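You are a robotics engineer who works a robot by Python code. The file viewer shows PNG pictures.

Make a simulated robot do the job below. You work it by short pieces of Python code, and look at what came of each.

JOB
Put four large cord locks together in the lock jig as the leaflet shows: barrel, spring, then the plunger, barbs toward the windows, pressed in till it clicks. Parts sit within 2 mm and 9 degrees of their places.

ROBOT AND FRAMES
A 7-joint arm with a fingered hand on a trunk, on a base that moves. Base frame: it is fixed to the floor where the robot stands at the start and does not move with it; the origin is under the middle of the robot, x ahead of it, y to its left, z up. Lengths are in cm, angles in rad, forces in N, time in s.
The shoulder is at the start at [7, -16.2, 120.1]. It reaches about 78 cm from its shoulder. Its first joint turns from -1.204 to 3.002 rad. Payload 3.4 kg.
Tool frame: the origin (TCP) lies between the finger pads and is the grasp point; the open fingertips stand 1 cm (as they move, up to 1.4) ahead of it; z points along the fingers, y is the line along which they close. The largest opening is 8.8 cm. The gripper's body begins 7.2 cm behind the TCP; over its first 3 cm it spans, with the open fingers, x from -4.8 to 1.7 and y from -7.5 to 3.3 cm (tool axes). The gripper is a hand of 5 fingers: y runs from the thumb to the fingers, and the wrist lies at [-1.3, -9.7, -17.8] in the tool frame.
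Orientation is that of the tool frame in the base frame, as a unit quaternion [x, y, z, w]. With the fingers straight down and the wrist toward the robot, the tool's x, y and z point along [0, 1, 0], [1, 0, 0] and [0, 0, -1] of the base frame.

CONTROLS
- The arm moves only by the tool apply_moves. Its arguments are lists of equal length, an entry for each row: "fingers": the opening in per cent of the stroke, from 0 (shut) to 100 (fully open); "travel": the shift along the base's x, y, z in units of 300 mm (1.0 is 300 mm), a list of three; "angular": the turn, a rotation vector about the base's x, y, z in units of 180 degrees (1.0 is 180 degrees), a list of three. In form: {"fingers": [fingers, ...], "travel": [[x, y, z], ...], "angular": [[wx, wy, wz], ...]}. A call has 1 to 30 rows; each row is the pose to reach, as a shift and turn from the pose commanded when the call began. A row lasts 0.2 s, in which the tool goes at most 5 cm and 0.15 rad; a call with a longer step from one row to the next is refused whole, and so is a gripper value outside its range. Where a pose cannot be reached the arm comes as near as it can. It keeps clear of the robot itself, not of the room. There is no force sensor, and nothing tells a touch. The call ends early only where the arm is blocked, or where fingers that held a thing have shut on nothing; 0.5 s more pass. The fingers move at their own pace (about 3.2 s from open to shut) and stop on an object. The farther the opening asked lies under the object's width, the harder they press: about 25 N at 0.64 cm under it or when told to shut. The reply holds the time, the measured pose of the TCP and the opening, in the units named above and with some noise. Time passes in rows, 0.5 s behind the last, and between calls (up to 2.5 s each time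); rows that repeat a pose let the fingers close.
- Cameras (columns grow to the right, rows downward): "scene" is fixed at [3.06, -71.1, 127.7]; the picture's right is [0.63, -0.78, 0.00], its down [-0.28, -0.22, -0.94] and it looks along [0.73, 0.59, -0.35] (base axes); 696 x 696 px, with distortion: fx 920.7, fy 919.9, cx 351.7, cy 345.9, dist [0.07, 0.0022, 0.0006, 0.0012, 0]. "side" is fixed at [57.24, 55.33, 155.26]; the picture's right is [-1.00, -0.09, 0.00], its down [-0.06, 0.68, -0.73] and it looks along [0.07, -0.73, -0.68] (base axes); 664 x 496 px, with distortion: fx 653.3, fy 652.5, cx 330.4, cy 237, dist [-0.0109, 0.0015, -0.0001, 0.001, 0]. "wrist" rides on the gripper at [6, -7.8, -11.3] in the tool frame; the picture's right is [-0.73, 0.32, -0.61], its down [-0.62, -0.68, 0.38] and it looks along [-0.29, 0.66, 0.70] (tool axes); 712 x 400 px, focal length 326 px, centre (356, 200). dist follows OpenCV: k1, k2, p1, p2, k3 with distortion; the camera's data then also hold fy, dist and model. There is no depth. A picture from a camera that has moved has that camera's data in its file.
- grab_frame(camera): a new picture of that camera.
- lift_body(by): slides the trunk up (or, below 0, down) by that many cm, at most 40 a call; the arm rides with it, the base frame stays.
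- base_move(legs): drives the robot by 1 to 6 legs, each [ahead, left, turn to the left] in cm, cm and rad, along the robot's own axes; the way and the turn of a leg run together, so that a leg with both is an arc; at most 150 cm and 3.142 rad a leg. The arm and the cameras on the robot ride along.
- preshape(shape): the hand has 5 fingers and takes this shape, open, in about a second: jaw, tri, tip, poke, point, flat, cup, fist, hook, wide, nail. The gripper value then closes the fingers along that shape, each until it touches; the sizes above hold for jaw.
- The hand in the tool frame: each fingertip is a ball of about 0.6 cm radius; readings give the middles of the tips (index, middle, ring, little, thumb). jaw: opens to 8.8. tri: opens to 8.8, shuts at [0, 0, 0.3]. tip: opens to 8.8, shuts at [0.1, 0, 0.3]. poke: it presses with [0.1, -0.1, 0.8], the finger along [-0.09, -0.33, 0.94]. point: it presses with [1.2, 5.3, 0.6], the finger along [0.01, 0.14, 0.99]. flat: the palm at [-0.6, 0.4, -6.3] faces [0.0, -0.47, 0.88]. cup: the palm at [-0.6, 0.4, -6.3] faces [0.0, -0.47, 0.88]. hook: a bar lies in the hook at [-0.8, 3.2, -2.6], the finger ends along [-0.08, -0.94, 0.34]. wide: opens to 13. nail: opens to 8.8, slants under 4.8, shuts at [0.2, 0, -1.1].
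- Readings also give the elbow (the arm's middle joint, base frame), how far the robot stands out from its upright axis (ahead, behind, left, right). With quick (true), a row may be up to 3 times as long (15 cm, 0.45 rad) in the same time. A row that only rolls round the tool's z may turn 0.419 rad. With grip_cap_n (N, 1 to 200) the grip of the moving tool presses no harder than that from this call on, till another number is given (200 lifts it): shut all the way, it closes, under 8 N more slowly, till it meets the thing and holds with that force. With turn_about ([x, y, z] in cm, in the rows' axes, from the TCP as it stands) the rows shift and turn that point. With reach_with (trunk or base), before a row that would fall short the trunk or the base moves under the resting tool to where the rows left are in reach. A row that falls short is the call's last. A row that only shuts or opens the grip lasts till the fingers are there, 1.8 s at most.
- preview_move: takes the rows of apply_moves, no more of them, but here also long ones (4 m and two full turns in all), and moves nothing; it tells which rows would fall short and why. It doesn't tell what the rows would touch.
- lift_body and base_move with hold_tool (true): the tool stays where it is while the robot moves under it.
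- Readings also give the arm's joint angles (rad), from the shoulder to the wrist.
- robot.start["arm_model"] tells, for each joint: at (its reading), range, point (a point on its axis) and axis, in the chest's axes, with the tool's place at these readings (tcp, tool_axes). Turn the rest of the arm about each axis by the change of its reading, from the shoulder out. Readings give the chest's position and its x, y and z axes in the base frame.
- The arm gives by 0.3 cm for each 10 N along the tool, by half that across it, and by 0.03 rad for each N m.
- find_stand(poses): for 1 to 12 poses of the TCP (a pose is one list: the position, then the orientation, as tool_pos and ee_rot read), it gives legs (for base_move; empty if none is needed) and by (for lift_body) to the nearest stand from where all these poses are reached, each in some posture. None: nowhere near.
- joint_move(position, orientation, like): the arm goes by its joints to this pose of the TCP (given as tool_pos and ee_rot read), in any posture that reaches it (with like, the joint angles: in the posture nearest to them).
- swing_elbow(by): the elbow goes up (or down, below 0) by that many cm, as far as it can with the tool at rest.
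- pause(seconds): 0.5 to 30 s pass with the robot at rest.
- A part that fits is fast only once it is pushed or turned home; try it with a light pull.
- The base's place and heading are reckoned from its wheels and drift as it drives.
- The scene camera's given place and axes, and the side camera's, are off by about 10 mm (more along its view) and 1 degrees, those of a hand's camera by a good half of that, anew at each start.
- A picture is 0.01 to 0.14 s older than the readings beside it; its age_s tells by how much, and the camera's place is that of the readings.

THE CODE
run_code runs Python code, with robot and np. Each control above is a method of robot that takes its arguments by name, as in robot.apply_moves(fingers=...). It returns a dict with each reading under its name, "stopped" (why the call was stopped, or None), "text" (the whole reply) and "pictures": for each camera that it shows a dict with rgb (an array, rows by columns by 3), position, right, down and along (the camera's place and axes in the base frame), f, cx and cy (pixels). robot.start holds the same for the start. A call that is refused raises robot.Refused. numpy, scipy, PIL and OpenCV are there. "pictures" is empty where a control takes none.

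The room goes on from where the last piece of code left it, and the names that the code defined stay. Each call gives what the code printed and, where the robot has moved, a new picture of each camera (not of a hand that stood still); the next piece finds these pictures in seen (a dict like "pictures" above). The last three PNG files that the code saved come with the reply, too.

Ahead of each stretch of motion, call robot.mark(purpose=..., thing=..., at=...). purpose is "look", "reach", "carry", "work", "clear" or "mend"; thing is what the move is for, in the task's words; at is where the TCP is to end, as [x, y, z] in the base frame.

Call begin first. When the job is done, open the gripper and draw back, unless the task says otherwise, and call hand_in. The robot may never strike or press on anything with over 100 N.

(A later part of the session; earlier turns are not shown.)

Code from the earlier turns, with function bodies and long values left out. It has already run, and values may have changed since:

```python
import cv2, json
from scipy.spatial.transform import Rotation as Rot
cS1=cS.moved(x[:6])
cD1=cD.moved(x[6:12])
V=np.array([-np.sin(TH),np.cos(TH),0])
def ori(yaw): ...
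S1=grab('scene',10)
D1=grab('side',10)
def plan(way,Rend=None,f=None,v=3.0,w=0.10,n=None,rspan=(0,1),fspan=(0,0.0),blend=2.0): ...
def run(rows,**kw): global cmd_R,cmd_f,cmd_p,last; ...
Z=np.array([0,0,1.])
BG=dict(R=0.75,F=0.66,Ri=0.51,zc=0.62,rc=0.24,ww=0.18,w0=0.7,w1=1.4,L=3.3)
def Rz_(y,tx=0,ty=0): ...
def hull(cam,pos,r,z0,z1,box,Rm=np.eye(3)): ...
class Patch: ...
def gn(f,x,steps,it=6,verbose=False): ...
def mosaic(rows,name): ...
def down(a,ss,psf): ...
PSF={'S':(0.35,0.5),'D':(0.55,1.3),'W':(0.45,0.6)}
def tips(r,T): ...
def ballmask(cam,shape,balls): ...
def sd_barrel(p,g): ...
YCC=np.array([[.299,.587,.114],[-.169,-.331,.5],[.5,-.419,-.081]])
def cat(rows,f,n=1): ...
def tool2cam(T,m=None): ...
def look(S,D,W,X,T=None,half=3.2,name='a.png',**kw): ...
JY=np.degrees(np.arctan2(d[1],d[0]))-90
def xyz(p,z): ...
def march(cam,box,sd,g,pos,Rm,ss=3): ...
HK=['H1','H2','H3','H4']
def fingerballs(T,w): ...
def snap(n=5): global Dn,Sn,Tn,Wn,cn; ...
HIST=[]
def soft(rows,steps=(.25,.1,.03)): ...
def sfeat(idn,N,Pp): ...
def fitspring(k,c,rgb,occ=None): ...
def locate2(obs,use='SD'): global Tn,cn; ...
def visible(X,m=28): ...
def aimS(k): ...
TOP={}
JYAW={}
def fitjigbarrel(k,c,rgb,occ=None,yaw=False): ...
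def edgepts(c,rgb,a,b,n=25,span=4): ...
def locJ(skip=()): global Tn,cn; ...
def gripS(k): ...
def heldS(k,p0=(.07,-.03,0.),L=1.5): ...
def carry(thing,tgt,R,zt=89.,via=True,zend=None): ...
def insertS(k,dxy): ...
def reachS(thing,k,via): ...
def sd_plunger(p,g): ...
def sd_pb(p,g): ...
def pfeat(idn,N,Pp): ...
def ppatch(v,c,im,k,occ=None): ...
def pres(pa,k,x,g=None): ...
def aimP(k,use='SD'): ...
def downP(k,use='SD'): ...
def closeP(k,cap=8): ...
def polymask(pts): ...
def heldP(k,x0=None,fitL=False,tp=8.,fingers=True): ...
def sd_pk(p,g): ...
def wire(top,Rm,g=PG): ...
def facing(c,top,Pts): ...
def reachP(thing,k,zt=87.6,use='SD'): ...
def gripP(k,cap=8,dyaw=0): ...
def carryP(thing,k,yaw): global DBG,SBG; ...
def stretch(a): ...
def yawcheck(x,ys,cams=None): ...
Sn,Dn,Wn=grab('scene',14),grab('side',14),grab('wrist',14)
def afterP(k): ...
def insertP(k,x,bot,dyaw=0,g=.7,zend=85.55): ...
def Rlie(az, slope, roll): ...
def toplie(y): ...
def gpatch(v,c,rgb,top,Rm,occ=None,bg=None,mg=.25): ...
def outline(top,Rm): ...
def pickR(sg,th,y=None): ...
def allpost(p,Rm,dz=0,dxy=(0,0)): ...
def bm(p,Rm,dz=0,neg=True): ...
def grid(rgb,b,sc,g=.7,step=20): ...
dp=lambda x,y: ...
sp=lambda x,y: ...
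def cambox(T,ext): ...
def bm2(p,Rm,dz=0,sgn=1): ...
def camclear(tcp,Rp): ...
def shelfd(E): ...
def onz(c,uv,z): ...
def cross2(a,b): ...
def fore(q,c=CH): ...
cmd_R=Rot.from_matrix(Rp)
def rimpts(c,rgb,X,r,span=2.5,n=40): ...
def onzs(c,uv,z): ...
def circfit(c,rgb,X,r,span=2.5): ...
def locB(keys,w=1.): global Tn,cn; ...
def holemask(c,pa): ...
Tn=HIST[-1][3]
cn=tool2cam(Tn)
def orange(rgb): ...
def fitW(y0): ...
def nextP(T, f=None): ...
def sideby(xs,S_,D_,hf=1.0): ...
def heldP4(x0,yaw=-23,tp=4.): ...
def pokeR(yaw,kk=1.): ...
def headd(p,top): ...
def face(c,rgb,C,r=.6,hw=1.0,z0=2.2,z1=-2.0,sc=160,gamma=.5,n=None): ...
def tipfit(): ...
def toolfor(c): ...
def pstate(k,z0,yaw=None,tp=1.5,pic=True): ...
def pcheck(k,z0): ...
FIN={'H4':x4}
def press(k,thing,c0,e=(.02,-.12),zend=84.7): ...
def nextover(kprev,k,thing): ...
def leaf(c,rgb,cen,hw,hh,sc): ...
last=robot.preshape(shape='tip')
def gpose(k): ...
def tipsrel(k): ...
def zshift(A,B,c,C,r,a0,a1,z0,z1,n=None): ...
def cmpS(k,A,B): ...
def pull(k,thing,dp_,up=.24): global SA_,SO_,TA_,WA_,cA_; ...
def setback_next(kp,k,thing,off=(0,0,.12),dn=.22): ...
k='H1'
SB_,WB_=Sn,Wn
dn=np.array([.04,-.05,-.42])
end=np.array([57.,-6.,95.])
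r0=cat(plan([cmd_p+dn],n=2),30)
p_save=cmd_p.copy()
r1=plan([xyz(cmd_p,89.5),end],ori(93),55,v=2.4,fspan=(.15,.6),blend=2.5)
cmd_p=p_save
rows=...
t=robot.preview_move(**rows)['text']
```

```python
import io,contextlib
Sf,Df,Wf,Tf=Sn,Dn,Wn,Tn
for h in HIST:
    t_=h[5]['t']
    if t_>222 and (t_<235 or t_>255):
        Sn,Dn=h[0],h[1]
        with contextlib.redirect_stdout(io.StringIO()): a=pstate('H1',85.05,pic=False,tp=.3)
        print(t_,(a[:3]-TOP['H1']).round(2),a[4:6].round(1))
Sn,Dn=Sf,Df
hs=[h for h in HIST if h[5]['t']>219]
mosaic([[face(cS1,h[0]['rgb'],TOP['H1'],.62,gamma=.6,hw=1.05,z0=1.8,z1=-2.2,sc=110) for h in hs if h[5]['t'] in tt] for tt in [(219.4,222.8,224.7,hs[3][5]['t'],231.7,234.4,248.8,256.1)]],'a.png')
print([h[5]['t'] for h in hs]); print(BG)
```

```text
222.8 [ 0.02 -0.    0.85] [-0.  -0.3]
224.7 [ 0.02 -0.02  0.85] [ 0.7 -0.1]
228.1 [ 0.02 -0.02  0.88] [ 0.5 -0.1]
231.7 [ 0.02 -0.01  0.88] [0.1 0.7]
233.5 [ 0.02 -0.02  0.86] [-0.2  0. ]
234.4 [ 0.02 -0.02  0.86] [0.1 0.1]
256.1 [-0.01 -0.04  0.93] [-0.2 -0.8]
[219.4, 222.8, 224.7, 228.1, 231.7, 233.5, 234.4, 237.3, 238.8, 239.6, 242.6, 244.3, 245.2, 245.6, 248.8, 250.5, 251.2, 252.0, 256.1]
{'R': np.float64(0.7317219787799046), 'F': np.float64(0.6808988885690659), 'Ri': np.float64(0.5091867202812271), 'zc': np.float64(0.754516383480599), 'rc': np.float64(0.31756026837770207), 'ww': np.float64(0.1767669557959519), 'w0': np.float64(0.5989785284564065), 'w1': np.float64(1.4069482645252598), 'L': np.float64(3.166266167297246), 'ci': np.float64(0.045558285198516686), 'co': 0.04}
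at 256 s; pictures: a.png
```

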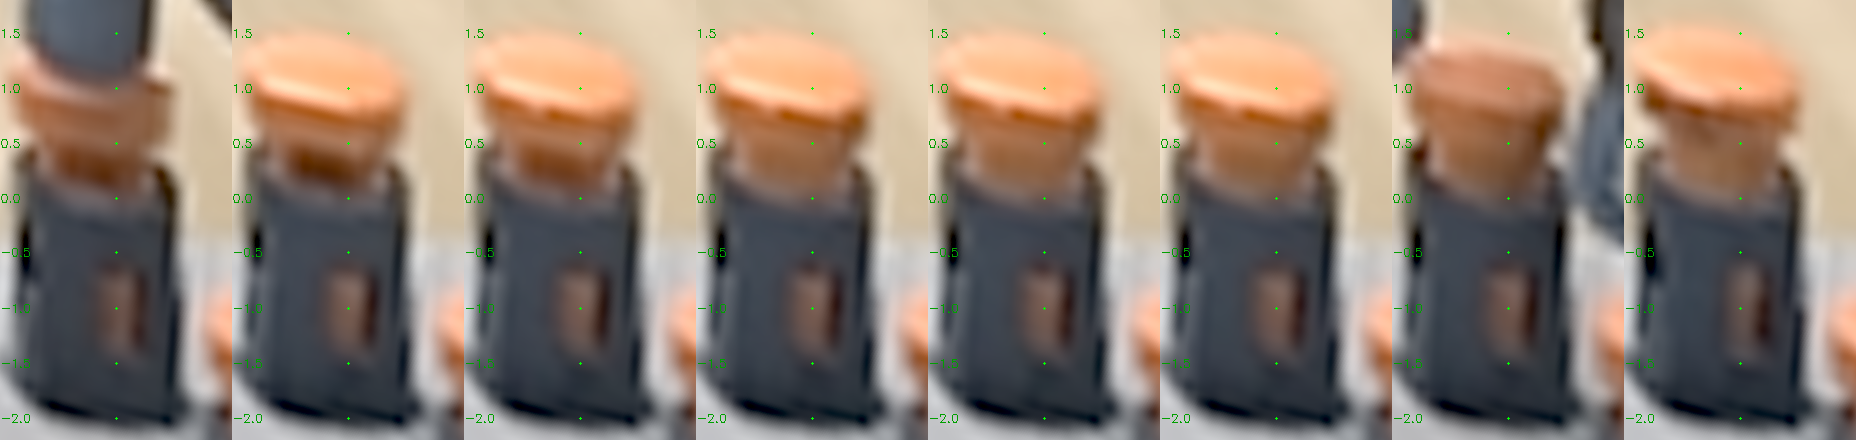

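```python
Hh={h[5]['t']:h for h in HIST}
def win(h,k,sc=330):
    o=face(tool2cam(h[3]),h[2]['rgb'].astype(np.float32)*1.7,TOP[k],.66,hw=.6,z0=-.2,z1=-1.9,sc=sc,gamma=.9); return o
mosaic([[win(Hh[t_],k_) for t_,k_ in [(248.8,'H1'),(242.6,'H2'),(237.3,'H3'),(231.7,'H4')]],
        [win(Hh[t_],k_) for t_,k_ in [(252.0,'H1'),(245.6,'H2'),(239.6,'H3'),(234.4,'H4')]],
        [win(Hh[t_],k_) for t_,k_ in [(219.4,'H1'),(219.4,'H2'),(213.0,'H3'),(224.7,'H4')]]],'a.png')
for k_ in HK:
    x=np.r_[TOP[k_],JYAW[k_],0,0]
    for rep in range(2):
        ps=[]
        for v,c,im,bg in [('S',cS1,Sf,S1),('D',cD1,Df,D1)]:
            H_,W_=im['rgb'].shape[:2]; full=[0,0,W_,H_]; occ=np.zeros((H_,W_),bool)
            for j in HK:
                occ|=hull(c,FIN[j][:3],.85,.1,-.45,full)|hull(c,FIN[j][:3],.6,0,-1.0,full)
                if j!=k_: occ|=hull(c,TOP[j],.85,0,-2,full)
            ps.append(Patch(c,im['rgb'],sd_barrel,BG,x[:3],2.0,rbase=.75,occ=occ,ss=4,sig=PSF[v],bg=bg['rgb']))
        def f(y):
            out=[]
            for pa in ps:
                Rm=Rz_(*y[3:6]); sg=np.sign((pa.cam.C-y[:3])@Rm[:,1]); q=np.array([[a,sg*.69,z] for a,z in [(-BG['ww'],-BG['w0']),(BG['ww'],-BG['w0']),(BG['ww'],-BG['w1']),(-BG['ww'],-BG['w1'])]])
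                ms=[]
                for qq in (q,q*[1,.51/.69,1]):
                    b=pa.box; m=np.zeros(((b[3]-b[1])*8,(b[2]-b[0])*8),np.uint8); cv2.fillConvexPoly(m,(((pa.cam.proj(qq@Rm.T+y[:3])-b[:2]+.5)*8-.5)*16).astype(np.int32),1,shift=4); ms.append(m>0)
                keep=pa.sd; idn,N,Pp=march(pa.cam,pa.box,sd_barrel,BG,y[:3],Rm,pa.ss); m=idn==0
                F=[down(a,pa.ss,pa.sig) for a in (m,m*N[...,0],m*N[...,1],m*Pp[...,2],(idn==1)|(idn==3)|(idn==7),(idn==4)|(idn==5)|(idn==6))]+[down(ms[0]&ms[1],8,pa.sig),down(ms[0]&~ms[1],8,pa.sig)]; bb=down(idn<0,pa.ss,pa.sig); A=np.stack(F+[bb*p for p in pa.poly],-1)[pa.m].astype(float); Y=(pa.img@YCC[0])[pa.m]
                out.append((A@np.linalg.solve(A.T@A+3e-3*np.eye(A.shape[1]),A.T@Y)-Y)/5)
            return np.concatenate(out+[y[4:6]/1.])
        x,s,e=gn(f,x,[.03,.03,.03,3,1,1],it=7)
    print(k_,'barrel top-nominal',(x[:3]-TOP[k_]).round(2),'yaw-jig',round(x[3]-JY,1),'+-',s[3].round(1),'tilt',x[4:].round(1),'head over rim',round(FIN[k_][2]-x[2],2),round(e,2))
```

```text
H1 barrel top-nominal [-0.03 -0.09  0.03] yaw-jig 1.8 +- 2.1 tilt [ 1.2 -1.8] head over rim 0.9 0.78
H2 barrel top-nominal [-0.   -0.01 -0.02] yaw-jig 4.1 +- 2.5 tilt [-0.1 -1.4] head over rim 0.84 0.7
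H3 barrel top-nominal [-0.02 -0.05  0.01] yaw-jig 4.6 +- 1.9 tilt [-0.   0.5] head over rim 0.83 0.83
H4 barrel top-nominal [ 0.01 -0.01 -0.04] yaw-jig 5.4 +- 1.7 tilt [-0.7 -0.2] head over rim 0.85 0.75
at 256 s; pictures: a.png
```

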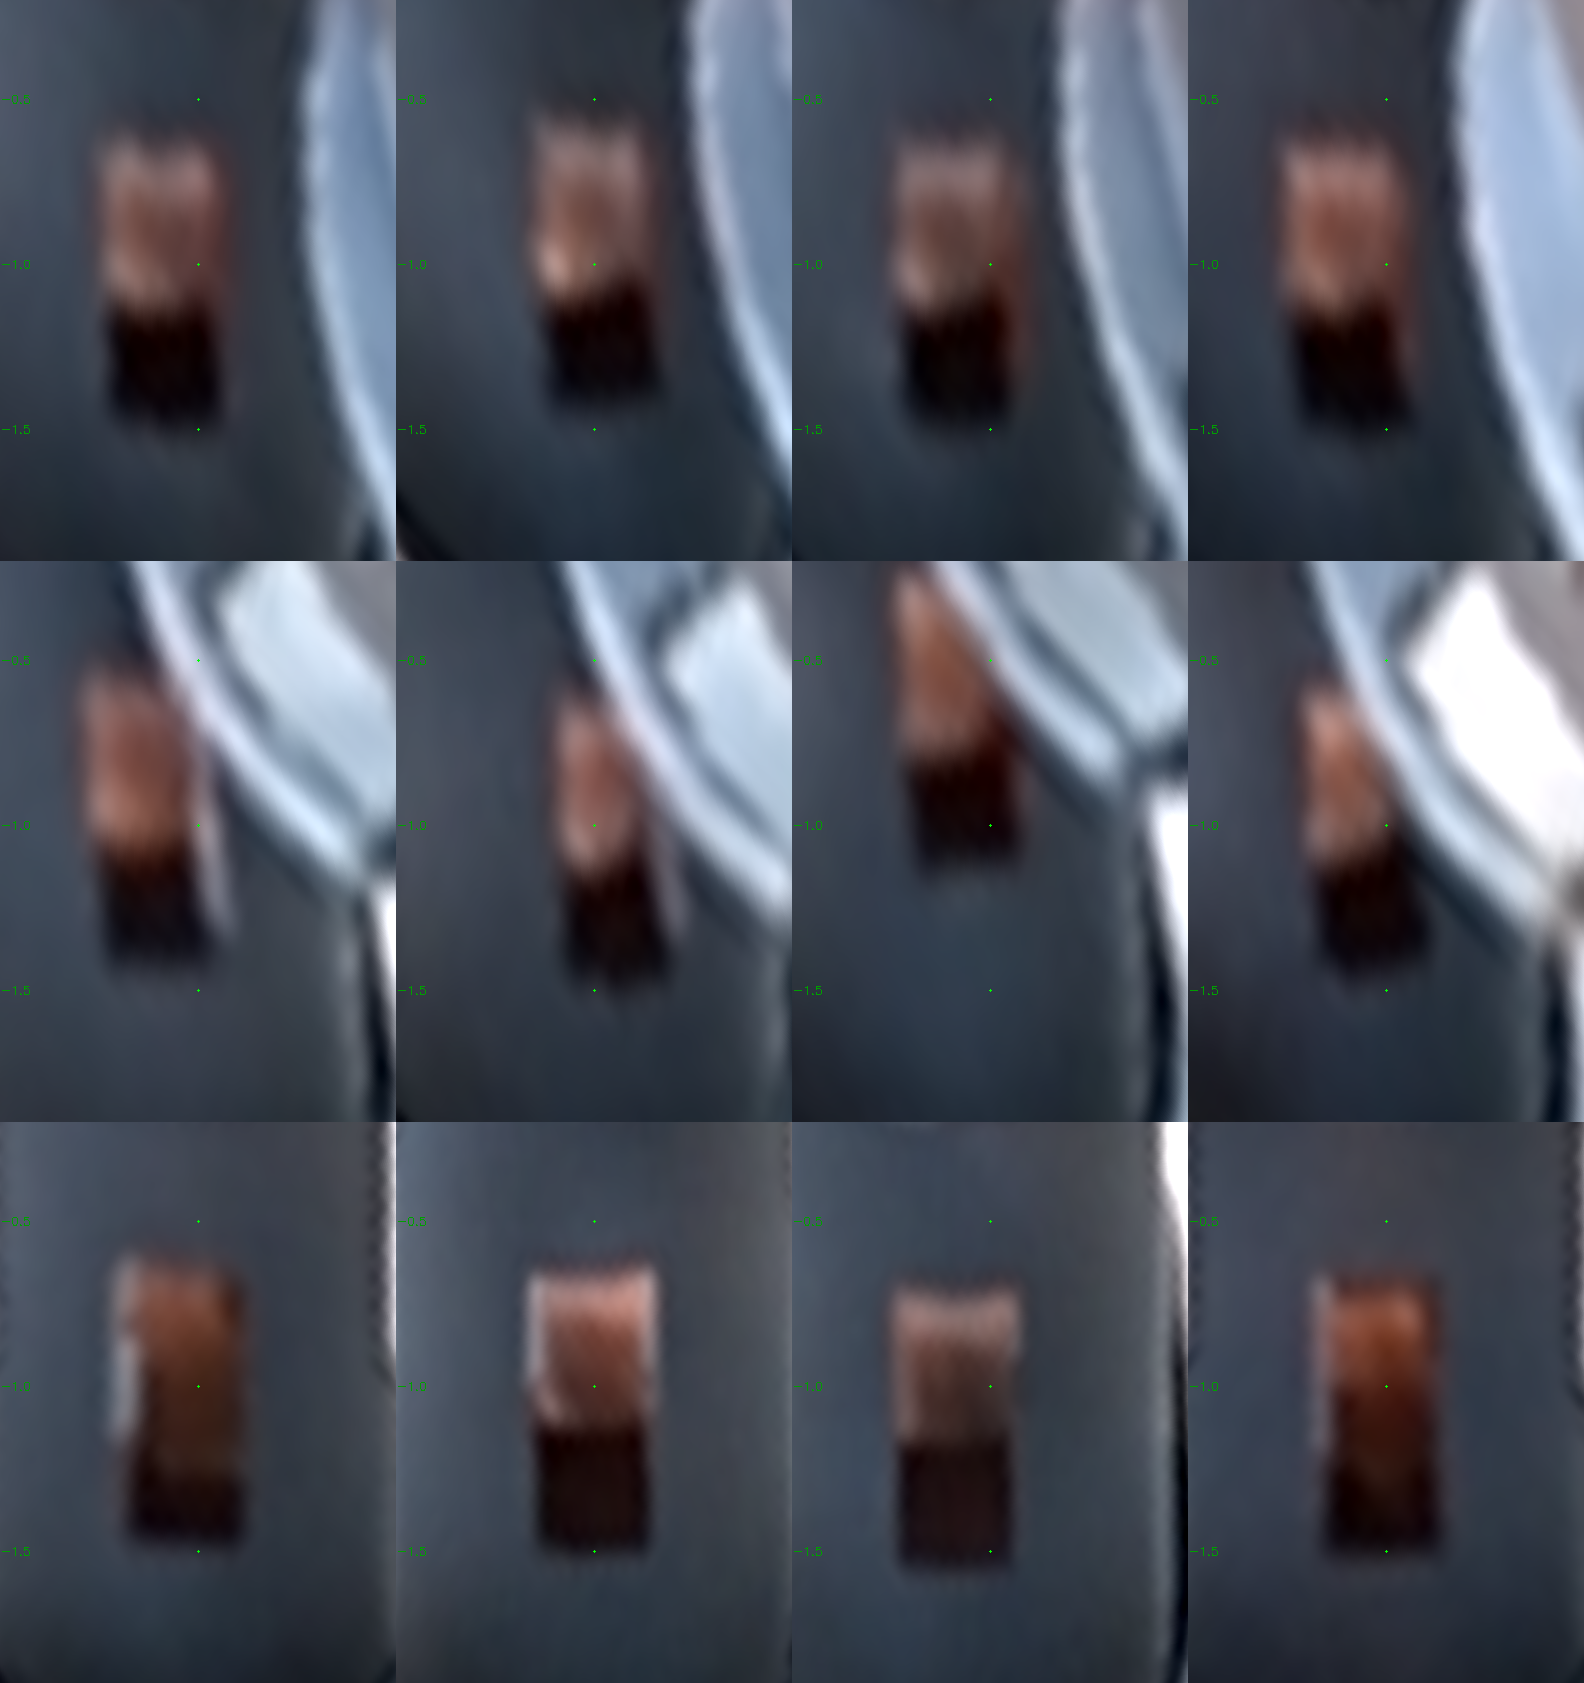

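```python
def bres(pa,y):
    Rm=Rz_(*y[3:6]); sg=np.sign((pa.cam.C-y[:3])@Rm[:,1]); q=np.array([[a,sg*.705,z] for a,z in [(-BG['ww'],-BG['w0']),(BG['ww'],-BG['w0']),(BG['ww'],-BG['w1']),(-BG['ww'],-BG['w1'])]]); ms=[]
    for qq in (q,q*[1,.48/.705,1]):
        b=pa.box; m=np.zeros(((b[3]-b[1])*8,(b[2]-b[0])*8),np.uint8); cv2.fillConvexPoly(m,(((pa.cam.proj(qq@Rm.T+y[:3])-b[:2]+.5)*8-.5)*16).astype(np.int32),1,shift=4); ms.append(m>0)
    idn,N,Pp=march(pa.cam,pa.box,sd_barrel,BG,y[:3],Rm,pa.ss); m=idn==0
    F=[down(a,pa.ss,pa.sig) for a in (m,m*N[...,0],m*N[...,1],m*N[...,0]*N[...,1],m*N[...,0]**2,m*Pp[...,2],(idn==1)|(idn==3)|(idn==7),(idn==4)|(idn==6),idn==5)]+[down(ms[0]&ms[1],8,pa.sig),down(ms[0]&~ms[1],8,pa.sig)]; bb=down(idn<0,pa.ss,pa.sig); B=np.stack(F+[bb*p for p in pa.poly],-1); A=B[pa.m].astype(float); Y=(pa.img@YCC[0])[pa.m]
    co=np.linalg.solve(A.T@A+3e-3*np.eye(A.shape[1]),A.T@Y); pa.syn=np.repeat((B@co)[...,None],3,-1); return (A@co-Y)/5
def bfit(k_,h,use,pic=None):
    x=np.r_[TOP[k_],JYAW[k_],0,0]; cw=tool2cam(h[3])
    for rep in range(2):
        ps=[]
        for v,c,im,bg in [('S',cS1,h[0],S1),('D',cD1,h[1],D1),('W',cw,h[2],None)]:
            if v not in use: continue
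            H_,W_=im['rgb'].shape[:2]; full=[0,0,W_,H_]; occ=np.zeros((H_,W_),bool)
            for j in (HK if v!='W' else [k_]):
                occ|=hull(c,TOP[j]+.85*Z,.85,.1,-.45,full)|hull(c,TOP[j]+.85*Z,.6,0,-1.0,full)
                if j!=k_: occ|=hull(c,TOP[j],.85,0,-2,full)
            ps.append(Patch(c,im['rgb'],sd_barrel,BG,x[:3],2.0,rbase=.75 if v!='W' else 0,occ=occ,ss=4 if v!='W' else 3,sig=PSF[v],bg=None if bg is None else bg['rgb']))
            if v=='W': pa=ps[-1]; pa.m&=~(hull(c,x[:3],1.05,-1.9,-2.6,pa.box)&~hull(c,x[:3],.66,0,-1.75,pa.box))
        x,s,e=gn(lambda y:np.concatenate([bres(pa,y) for pa in ps]+[y[4:6]/.4,(y[:3]-TOP[k_])/[.08,.08,.02]]),x,[.03,.03,.03,3,1,1],it=7)
    print(k_,h[5]['t'],use,(x[:3]-TOP[k_]).round(2),'yaw-jig',round(x[3]-JY,1),'+-',s[3].round(1),'tilt',x[4:].round(1),round(e,2))
    if pic is not None: pic.append(ps[-1].pic(260))
    return x
pics=[]
for k_,t0,t0w,t1w in [('H1',222.8,None,None),('H2',222.8,219.4,250.5),('H3',219.4,213.0,244.3),('H4',None,None,238.8)]:
    if t0: bfit(k_,Hh[t0],'SD')
    if t0w: bfit(k_,Hh[t0w],'W',pics)
    bfit(k_,Hh[256.1],'SD')
    if t1w: bfit(k_,Hh[t1w],'W',pics)
mosaic([pics[:3],pics[3:]],'a.png')
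```

```text
H1 222.8 SD [-0.02 -0.06  0.06] yaw-jig -6.6 +- 1.6 tilt [-0.3 -0.1] 0.76
H1 256.1 SD [ 0.   -0.06  0.02] yaw-jig 4.1 +- 2.2 tilt [ 0.1 -0.3] 0.64
H2 222.8 SD [ 0.05  0.01 -0.  ] yaw-jig 1.8 +- 2.7 tilt [-0.7 -0.9] 0.59
H2 219.4 W [ 0.03  0.08 -0.13] yaw-jig 0.7 +- 0.7 tilt [0.6 0.2] 0.82
H2 256.1 SD [ 0.01 -0.01 -0.02] yaw-jig 3.5 +- 2.6 tilt [-0.2 -0.4] 0.65
H2 250.5 W [-0.07  0.   -0.06] yaw-jig 4.7 +- 1.2 tilt [0.3 0.8] 0.73
H3 219.4 SD [-0.03 -0.03  0.01] yaw-jig -2.7 +- 2.6 tilt [0.5 0.3] 0.73
H3 213.0 W [-0.06  0.11 -0.2 ] yaw-jig -0.4 +- 0.6 tilt [ 1.  -0.8] 0.95
H3 256.1 SD [-0.   -0.01 -0.  ] yaw-jig 6.7 +- 1.8 tilt [-0.2  0.1] 0.77
H3 244.3 W [ 0.02 -0.03 -0.05] yaw-jig 3.4 +- 1.5 tilt [ 0.4 -0.7] 0.49
H4 256.1 SD [ 0.01 -0.01 -0.01] yaw-jig 4.9 +- 1.8 tilt [-0.2 -0.4] 0.65
H4 238.8 W [-0.02  0.09  0.01] yaw-jig 5.8 +- 1.4 tilt [ 0.2 -1.2] 0.6
at 256 s; pictures: a.png
```

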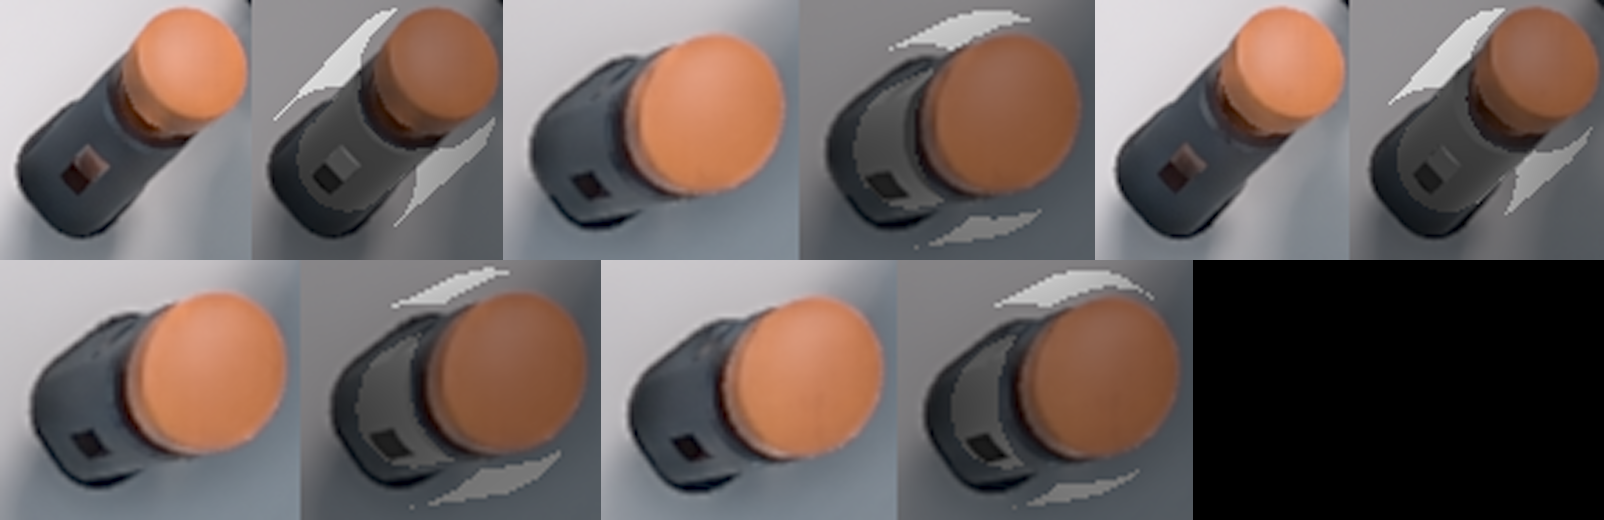

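```python
RW=ori(96)
def bpose(k): return xyz(TOP[k],84.15)-RW.apply([.04,-.02,0])
k='H4'; tg=bpose(k)+[-.03,-.05,.25]
rows=soft(plan([xyz(tg,88.),tg+.3*Z],RW,27,v=2.2,blend=2.),(.23,.07)); t=robot.preview_move(**rows)['text']; print(len(rows['fingers']),t[:24])
if t.startswith('every'):
    robot.mark(purpose='mend',thing='fourth barrel, turned by the pull check',at=bpose(k).round(1).tolist())
    run(rows); snap(6); locJ(skip=HK); tipsrel(k)
    look(Sn,Dn,Wn,TOP[k],Tn,half=3.4,name='a.png',balls=list(zip(tips(last,Tn),[.56,.58])),circ=[(TOP[k]+.8*Z,.69)])
```

```text
11 every row is in reach
fi
t 258.5 stop None pos [62.96, -10.28, 84.36] err [-0.06 -0.12 -0.04] rerr [-0.23 -0.01 -0.16] gap 2.45 tips [0.06, 1.81, 0.28] [-0.12, -1.78, 0.21] 
   q [1.471, 0.77, -2.073, 1.665, -0.988, 0.63, 1.911] elbow uv [ 59.9 -14.8 116.5] chest [19.54, -0.33, 120.18]
locJ [ 62.98 -10.23  84.36] d [0.01 0.02 0.  ] cmd-tool [0.04 0.07 0.04] res [] edge 0.23
tips rel mouth [array([-0.28,  1.7 , -0.12]), array([ 0.27, -1.85, -0.04])]
at 259 s; pictures: scene, wrist, side, a.png
```

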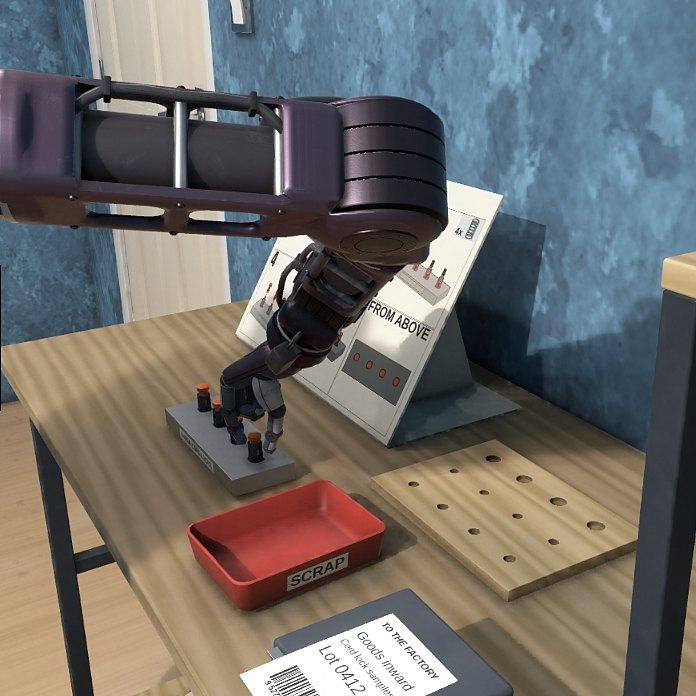

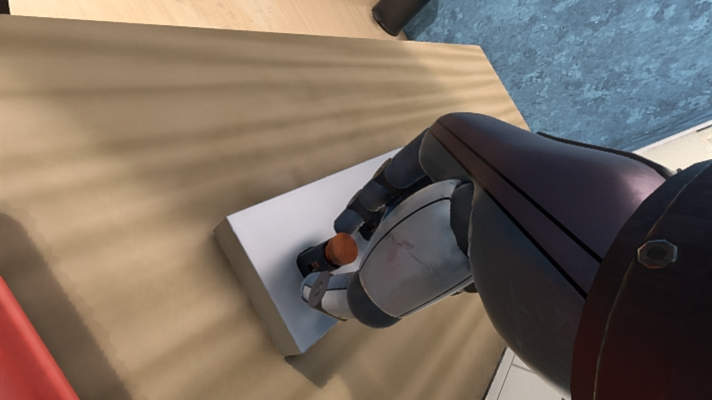

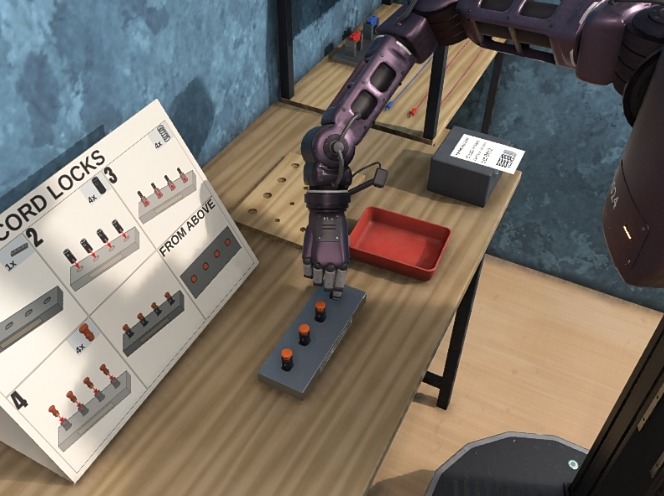

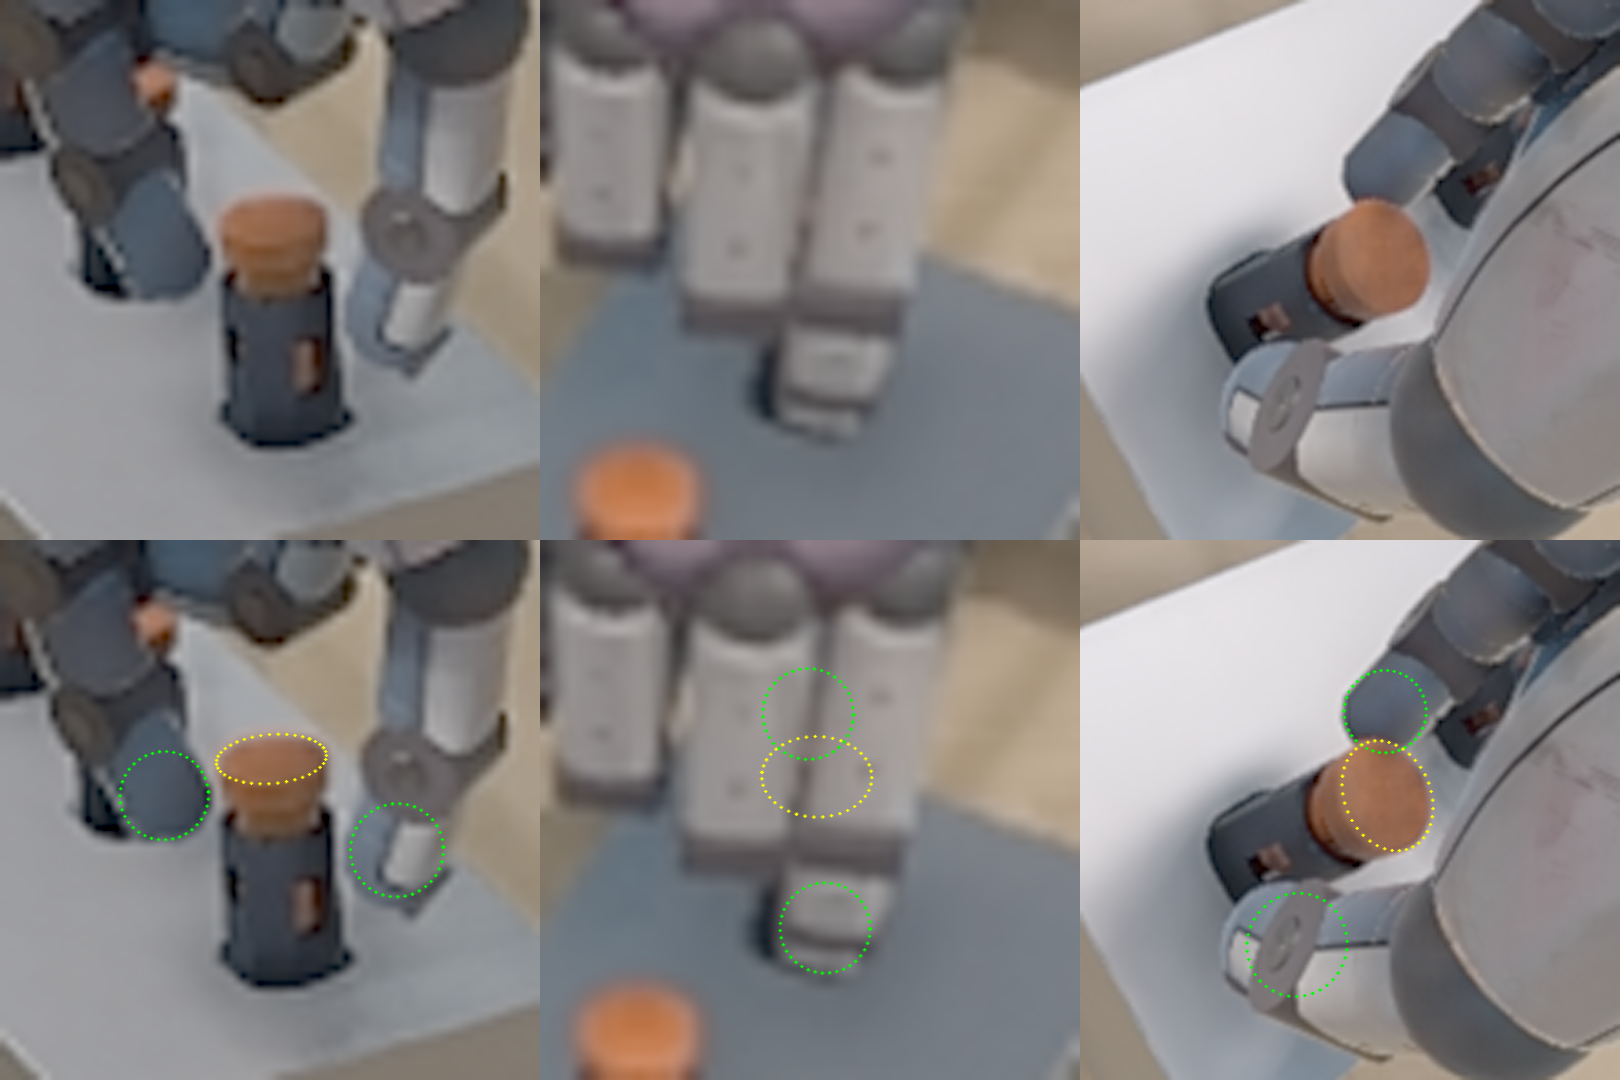

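```python
def bfitW(k_,pic=None):
    h=HIST[-1]; x=np.r_[TOP[k_],JY,0,0]
    for rep in range(2):
        ps=[]
        for v,c,im,bg in [('S',cS1,Sn,S1),('W',cn,Wn,None)]:
            H_,W_=im['rgb'].shape[:2]; full=[0,0,W_,H_]; occ=hull(c,TOP[k_]+.85*Z,.82,.1,-.45,full)|hull(c,TOP[k_]+.85*Z,.58,0,-.95,full)|ballmask(c,(H_,W_),fingerballs(Tn,2.4))
            if v=='S':
                for j in HK:
                    if j!=k_: occ|=hull(c,TOP[j],.85,1,-2,full)
            pa=Patch(c,im['rgb'],sd_barrel,BG,x[:3],2.0,rbase=.75 if v!='W' else 0,occ=occ,ss=4 if v!='W' else 3,sig=PSF[v],bg=None if bg is None else bg['rgb']); ps.append(pa)
            if v=='W': pa.m&=~(hull(c,x[:3],1.05,-1.9,-2.6,pa.box)&~hull(c,x[:3],.66,0,-1.75,pa.box))
        x,s,e=gn(lambda y:np.concatenate([bres(pa,y) for pa in ps]+[y[4:6]/.4,(y[:3]-TOP[k_])/[.08,.08,.02]]),x,[.03,.03,.03,3,1,1],it=7)
    ys=[gn(lambda y:bres(pa,np.r_[x[:3]+pa.cam.R[:,:2]@y[:2],y[2],x[4:]]),[0,0,x[3]],[.025,.025,3],it=7) for pa in ps]
    print(k_,(x[:3]-TOP[k_]).round(2),'yaw-jig',round(x[3]-JY,1),'+-',s[3].round(1),'tilt',x[4:].round(1),'per view',[(round(y[2]-JY,1),round(s_[2],1)) for y,s_,_ in ys]); return ps
def twist(k,dp_,ang):
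    pa=bfitW(k); Sb=Sn
    r0=cat(plan([cmd_p+dp_],None,20,n=2),0); tr=r0['travel'][-1]
    for a,f_ in [(.5,0),(1,0),(1,0),(1,27)]: r0['fingers'].append(float(f_)); r0['travel'].append(tr); r0['angular'].append([0,0,a*ang/180])
    run(r0,grip_cap_n=5); snap(8); locJ(skip=HK); pb=bfitW(k)
    mosaic([[p.pic(300) for p in pa],[p.pic(300) for p in pb]],'a.png'); mosaic([[face(cS1,s_['rgb'],TOP[k],.62,gamma=.6,hw=1.3,z0=1.8,z1=-2.4) for s_ in (Sb,Sn)]],'b.png')
twist('H4',np.array([.02,.0,-.25]),-8); print('a.png b.png')
```

```text
H4 [-0.02 -0.03  0.03] yaw-jig 5.0 +- 0.5 tilt [-1.9  0.6] per view [(np.float64(3.4), np.float64(2.2)), (np.float64(5.0), np.float64(0.5))]
t 261.5 stop None pos [62.94, -10.18, 84.15] err [-0.1  -0.02  0.  ] rerr [-0.11  0.23 -0.06] gap 2.24 tips [0.17, 1.79, 0.4] [-0.03, -1.79, 0.31] 
   q [1.504, 0.78, -2.138, 1.717, -1.042, 0.501, 2.079] elbow uv [ 59.6 -15.3 116.9] chest [19.54, -0.33, 120.18]
locJ [ 63.   -10.21  84.2 ] d [ 0.06  0.   -0.01] cmd-tool [ 0.03  0.05 -0.05] res [] edge 0.36
H4 [0.04 0.03 0.01] yaw-jig 3.3 +- 0.6 tilt [-2.5  1.8] per view [(np.float64(1.1), np.float64(3.2)), (np.float64(3.2), np.float64(0.7))]
a.png b.png
at 261 s; pictures: scene, wrist, side, a.png, b.png
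```

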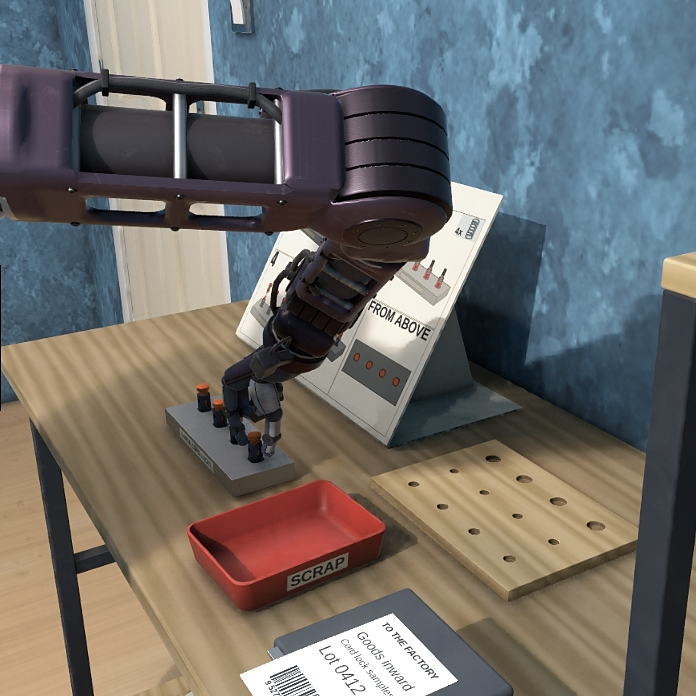

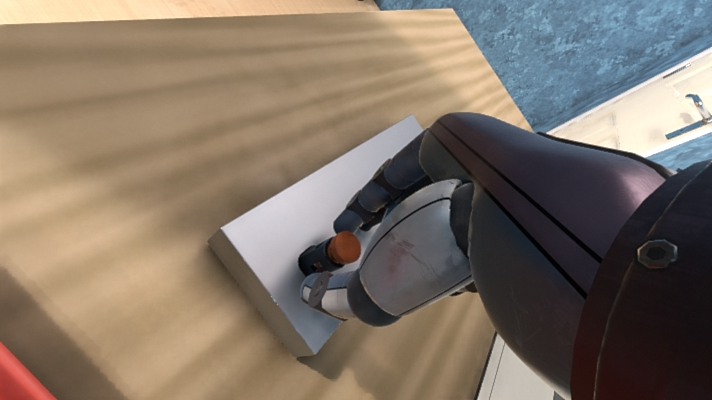

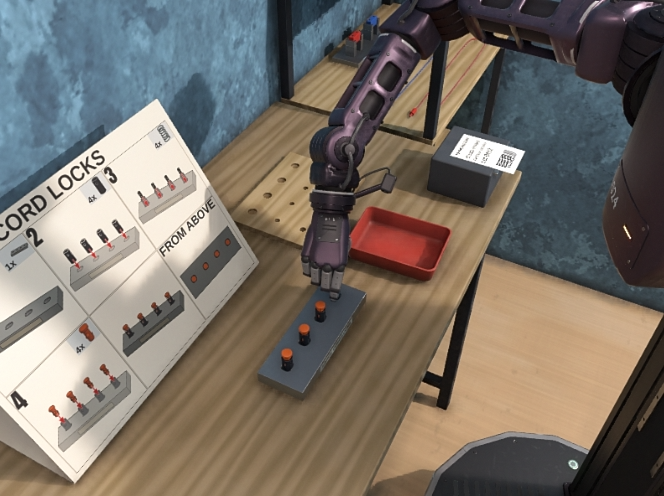

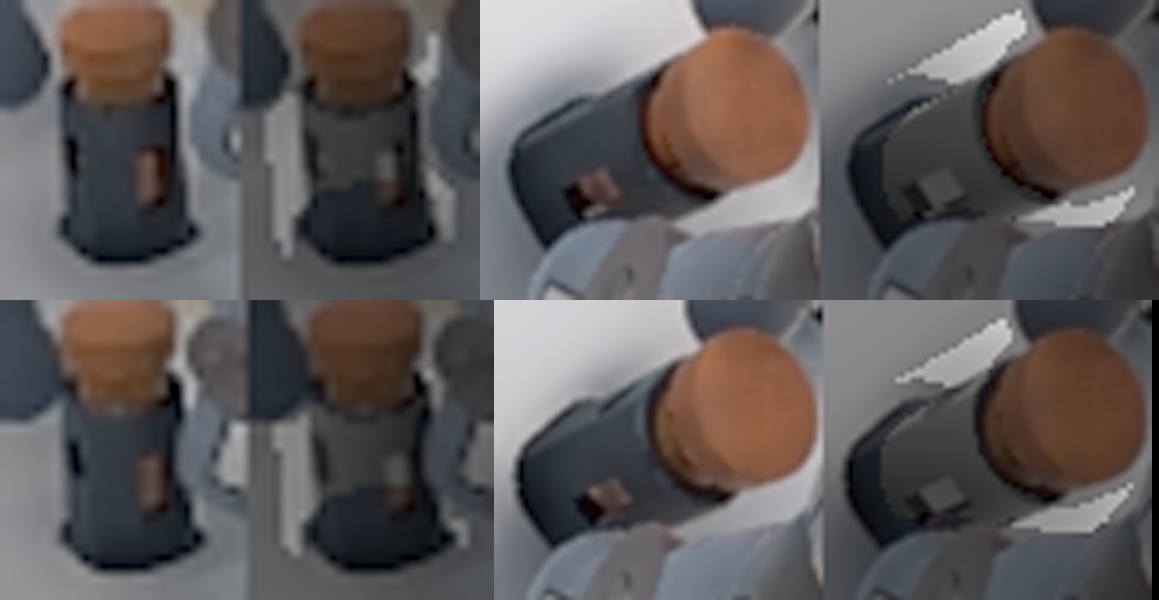

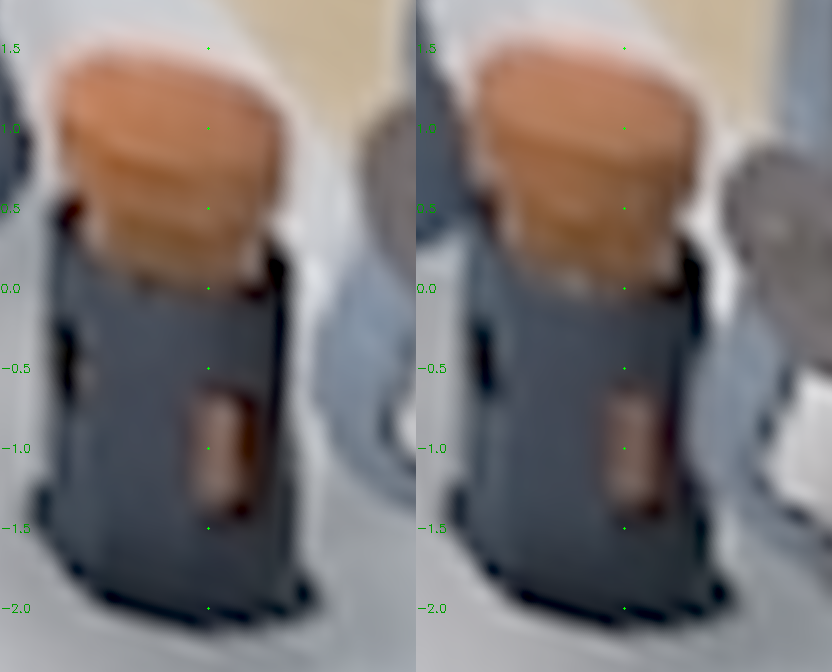

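```python
import inspect
snap(16); locJ(skip=HK)
pb=bfitW('H4')
mosaic([[p.pic(400) for p in pb]],'a.png')
from PIL import Image
Image.fromarray(np.clip(Wn['rgb'],0,255).astype(np.uint8)).resize((1424,800),Image.LANCZOS).save('b.png')
```

```text
locJ [ 63.   -10.21  84.2 ] d [ 0.06  0.   -0.01] cmd-tool [ 0.03  0.05 -0.05] res [] edge 0.35
H4 [ 0.01 -0.01  0.06] yaw-jig 3.4 +- 0.6 tilt [-2.3  1.3] per view [(np.float64(1.7), np.float64(3.4)), (np.float64(3.3), np.float64(0.6))]
at 261 s; pictures: a.png, b.png
```

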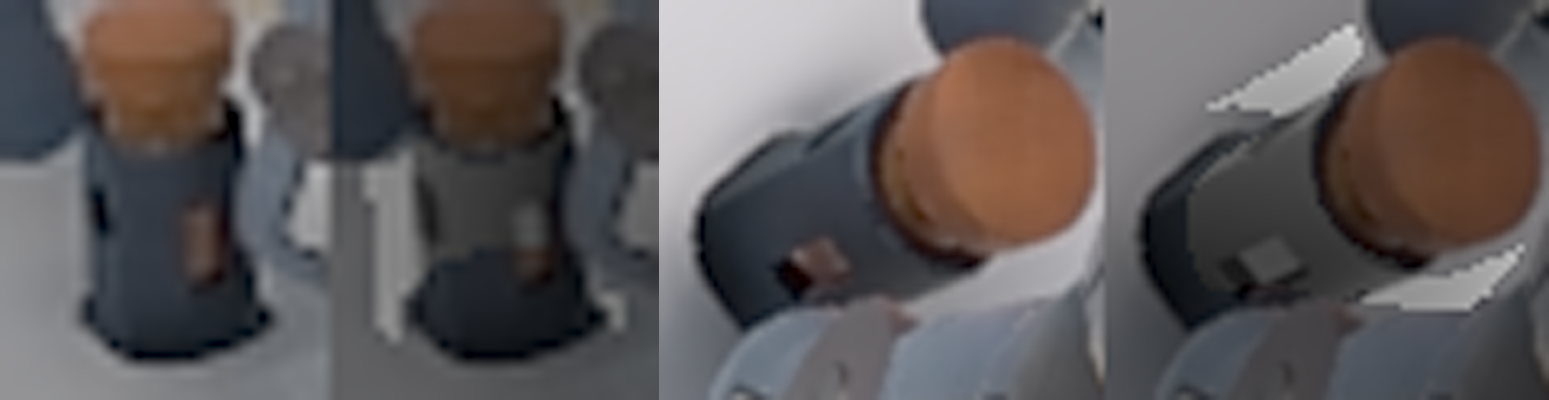

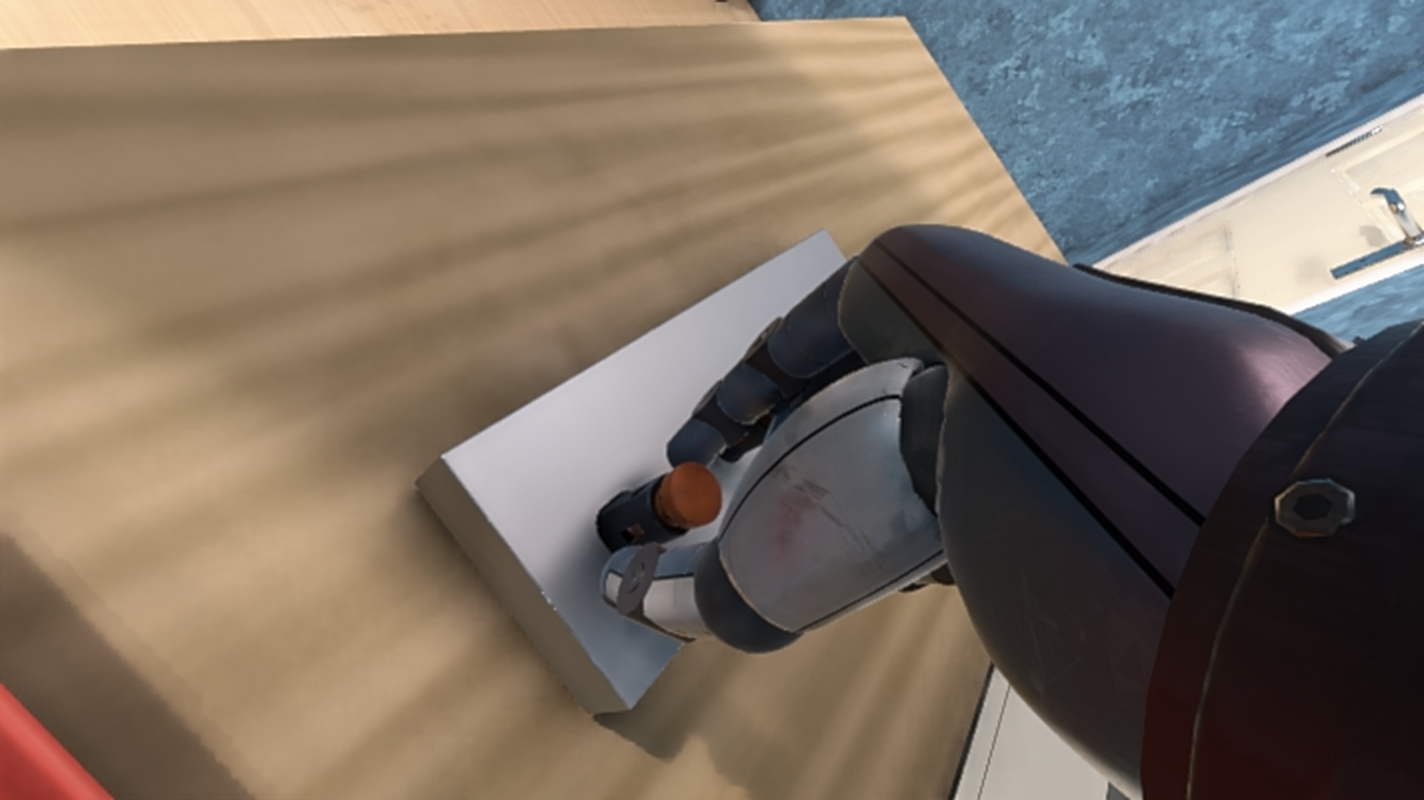

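```python
tipsrel('H4'); print({k:v for k,v in last.items() if k not in('text','pictures')})
print(robot.preview_move(fingers=[27,27],travel=[[0,0,0]]*2,angular=[[0,0,-5/180],[0,0,-10/180]])['text'])
```

```text
tips rel mouth [array([-0.11,  1.72, -0.4 ]), array([-0.04, -1.86, -0.3 ])]
{'stopped': None, 't': 261.5, 'tool_pos': [62.94, -10.18, 84.15], 'ee_rot': [0.018, 1.0, -0.001, -0.002], 'finger_gap': 2.24, 'shape': 'tip', 'fingertips': [[0.17, 1.79, 0.4], [-0.62, -0.32, -4.16], [-2.12, -0.55, -4.73], [-2.98, -0.62, -5.28], [-0.03, -1.79, 0.31]], 'joint angles': [1.504, 0.78, -2.138, 1.717, -1.042, 0.501, 2.079], 'elbow': [49.87, -36.13, 116.91], "joints allow a turn about the tool's z of": [0.175, -5.76], 'trunk travel left (down, up)': [-68.9, 25.1], 'robot x, y, heading': [19.44, -0.25, 0.004], 'stands out': [49.7, 26.1, 26.1, 44.0], 'chest position': [19.54, -0.33, 120.18], 'chest axes': [[1.0, 0.0037, -0.0008], [-0.0037, 1.0, 0.0017], [0.0008, -0.0017, 1.0]]}
every row is in reach
fingertips at the last pose, as now bent (base frame): [[63.3, -8.4, 83.8], [63.7, -10.6, 88.3], [65.0, -11.2, 88.9], [65.8, -11.4, 89.5], [62.7, -11.9, 83.9]]
at 261 s; pictures: scene, wrist, side
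```

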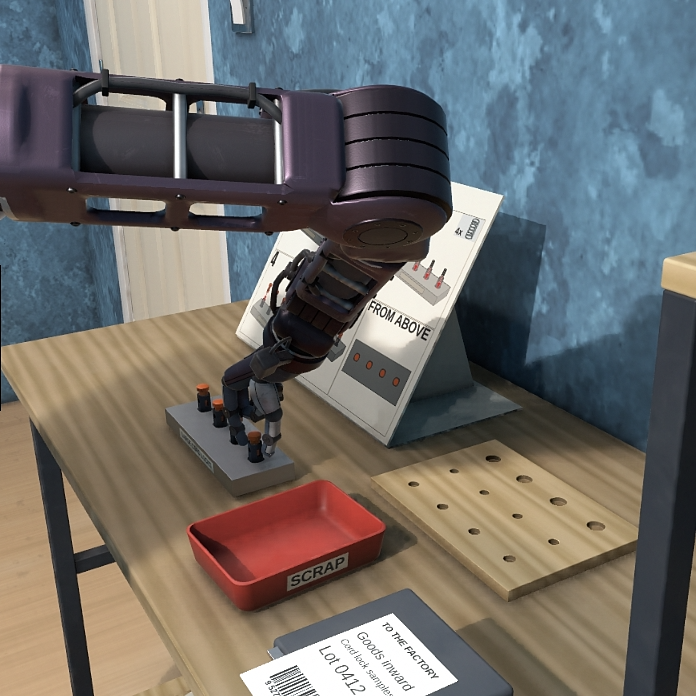

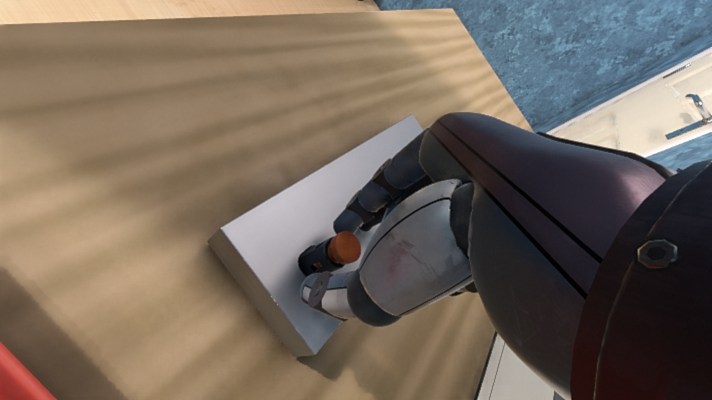

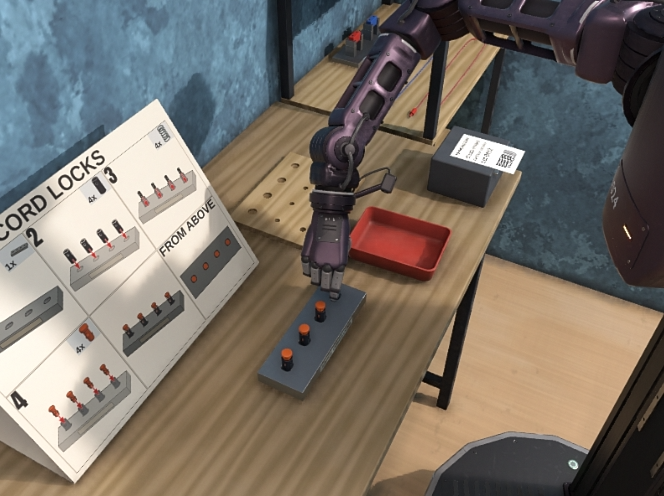

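```python
def twist2(k,dp_,ang,wind=0):
    Sb=Sn; pa=bfitW(k)
    Rw=Rot.from_rotvec([0,0,np.radians(wind)])*cmd_R
    r0=cat(plan([cmd_p+dp_],Rw,20,n=2),0); tr=r0['travel'][-1]
    for a,f_ in [(.5,0),(1,0),(1,0),(1,27)]: r0['fingers'].append(float(f_)); r0['travel'].append(tr); r0['angular'].append([0,0,(wind+a*ang)/180])
    run(r0,grip_cap_n=5); snap(8); locJ(skip=HK); pb=bfitW(k)
    mosaic([[p.pic(300) for p in pa],[p.pic(300) for p in pb]],'a.png'); mosaic([[face(cS1,s_['rgb'],TOP[k],.62,gamma=.6,hw=1.3,z0=1.8,z1=-2.4) for s_ in (Sb,Sn)]],'b.png')
robot.mark(purpose='mend',thing='fourth cord lock: turn it square in its pocket',at=[63.05,-10.13,84.15])
twist2('H4',np.array([.04,.03,0]),-10,wind=9); tipsrel('H4')
```

```text
H4 [ 0.01 -0.01  0.06] yaw-jig 3.4 +- 0.6 tilt [-2.3  1.3] per view [(np.float64(1.7), np.float64(3.4)), (np.float64(3.3), np.float64(0.6))]
t 264.8 stop None pos [63.0, -10.16, 84.28] err [-0.08 -0.03  0.13] rerr [ 0.11 -0.23  0.02] gap 2.27 tips [0.17, 1.79, 0.4] [-0.05, -1.91, 0.29] 
   q [1.508, 0.784, -2.143, 1.726, -1.054, 0.483, 2.101] elbow uv [ 59.7 -15.4 117.4] chest [19.54, -0.33, 120.18]
locJ [ 63.13 -10.13  84.29] d [ 0.06 -0.01 -0.01] cmd-tool [-0.05 -0.   -0.14] res [] edge 0.24
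H4 [ 0.   -0.03  0.05] yaw-jig -0.7 +- 0.5 tilt [-1.5  0.9] per view [(np.float64(-5.7), np.float64(2.4)), (np.float64(-0.5), np.float64(0.5))]
tips rel mouth [array([ 0.05,  1.8 , -0.31]), array([ 0.07, -1.9 , -0.2 ])]
at 265 s; pictures: scene, wrist, side, a.png, b.png
```

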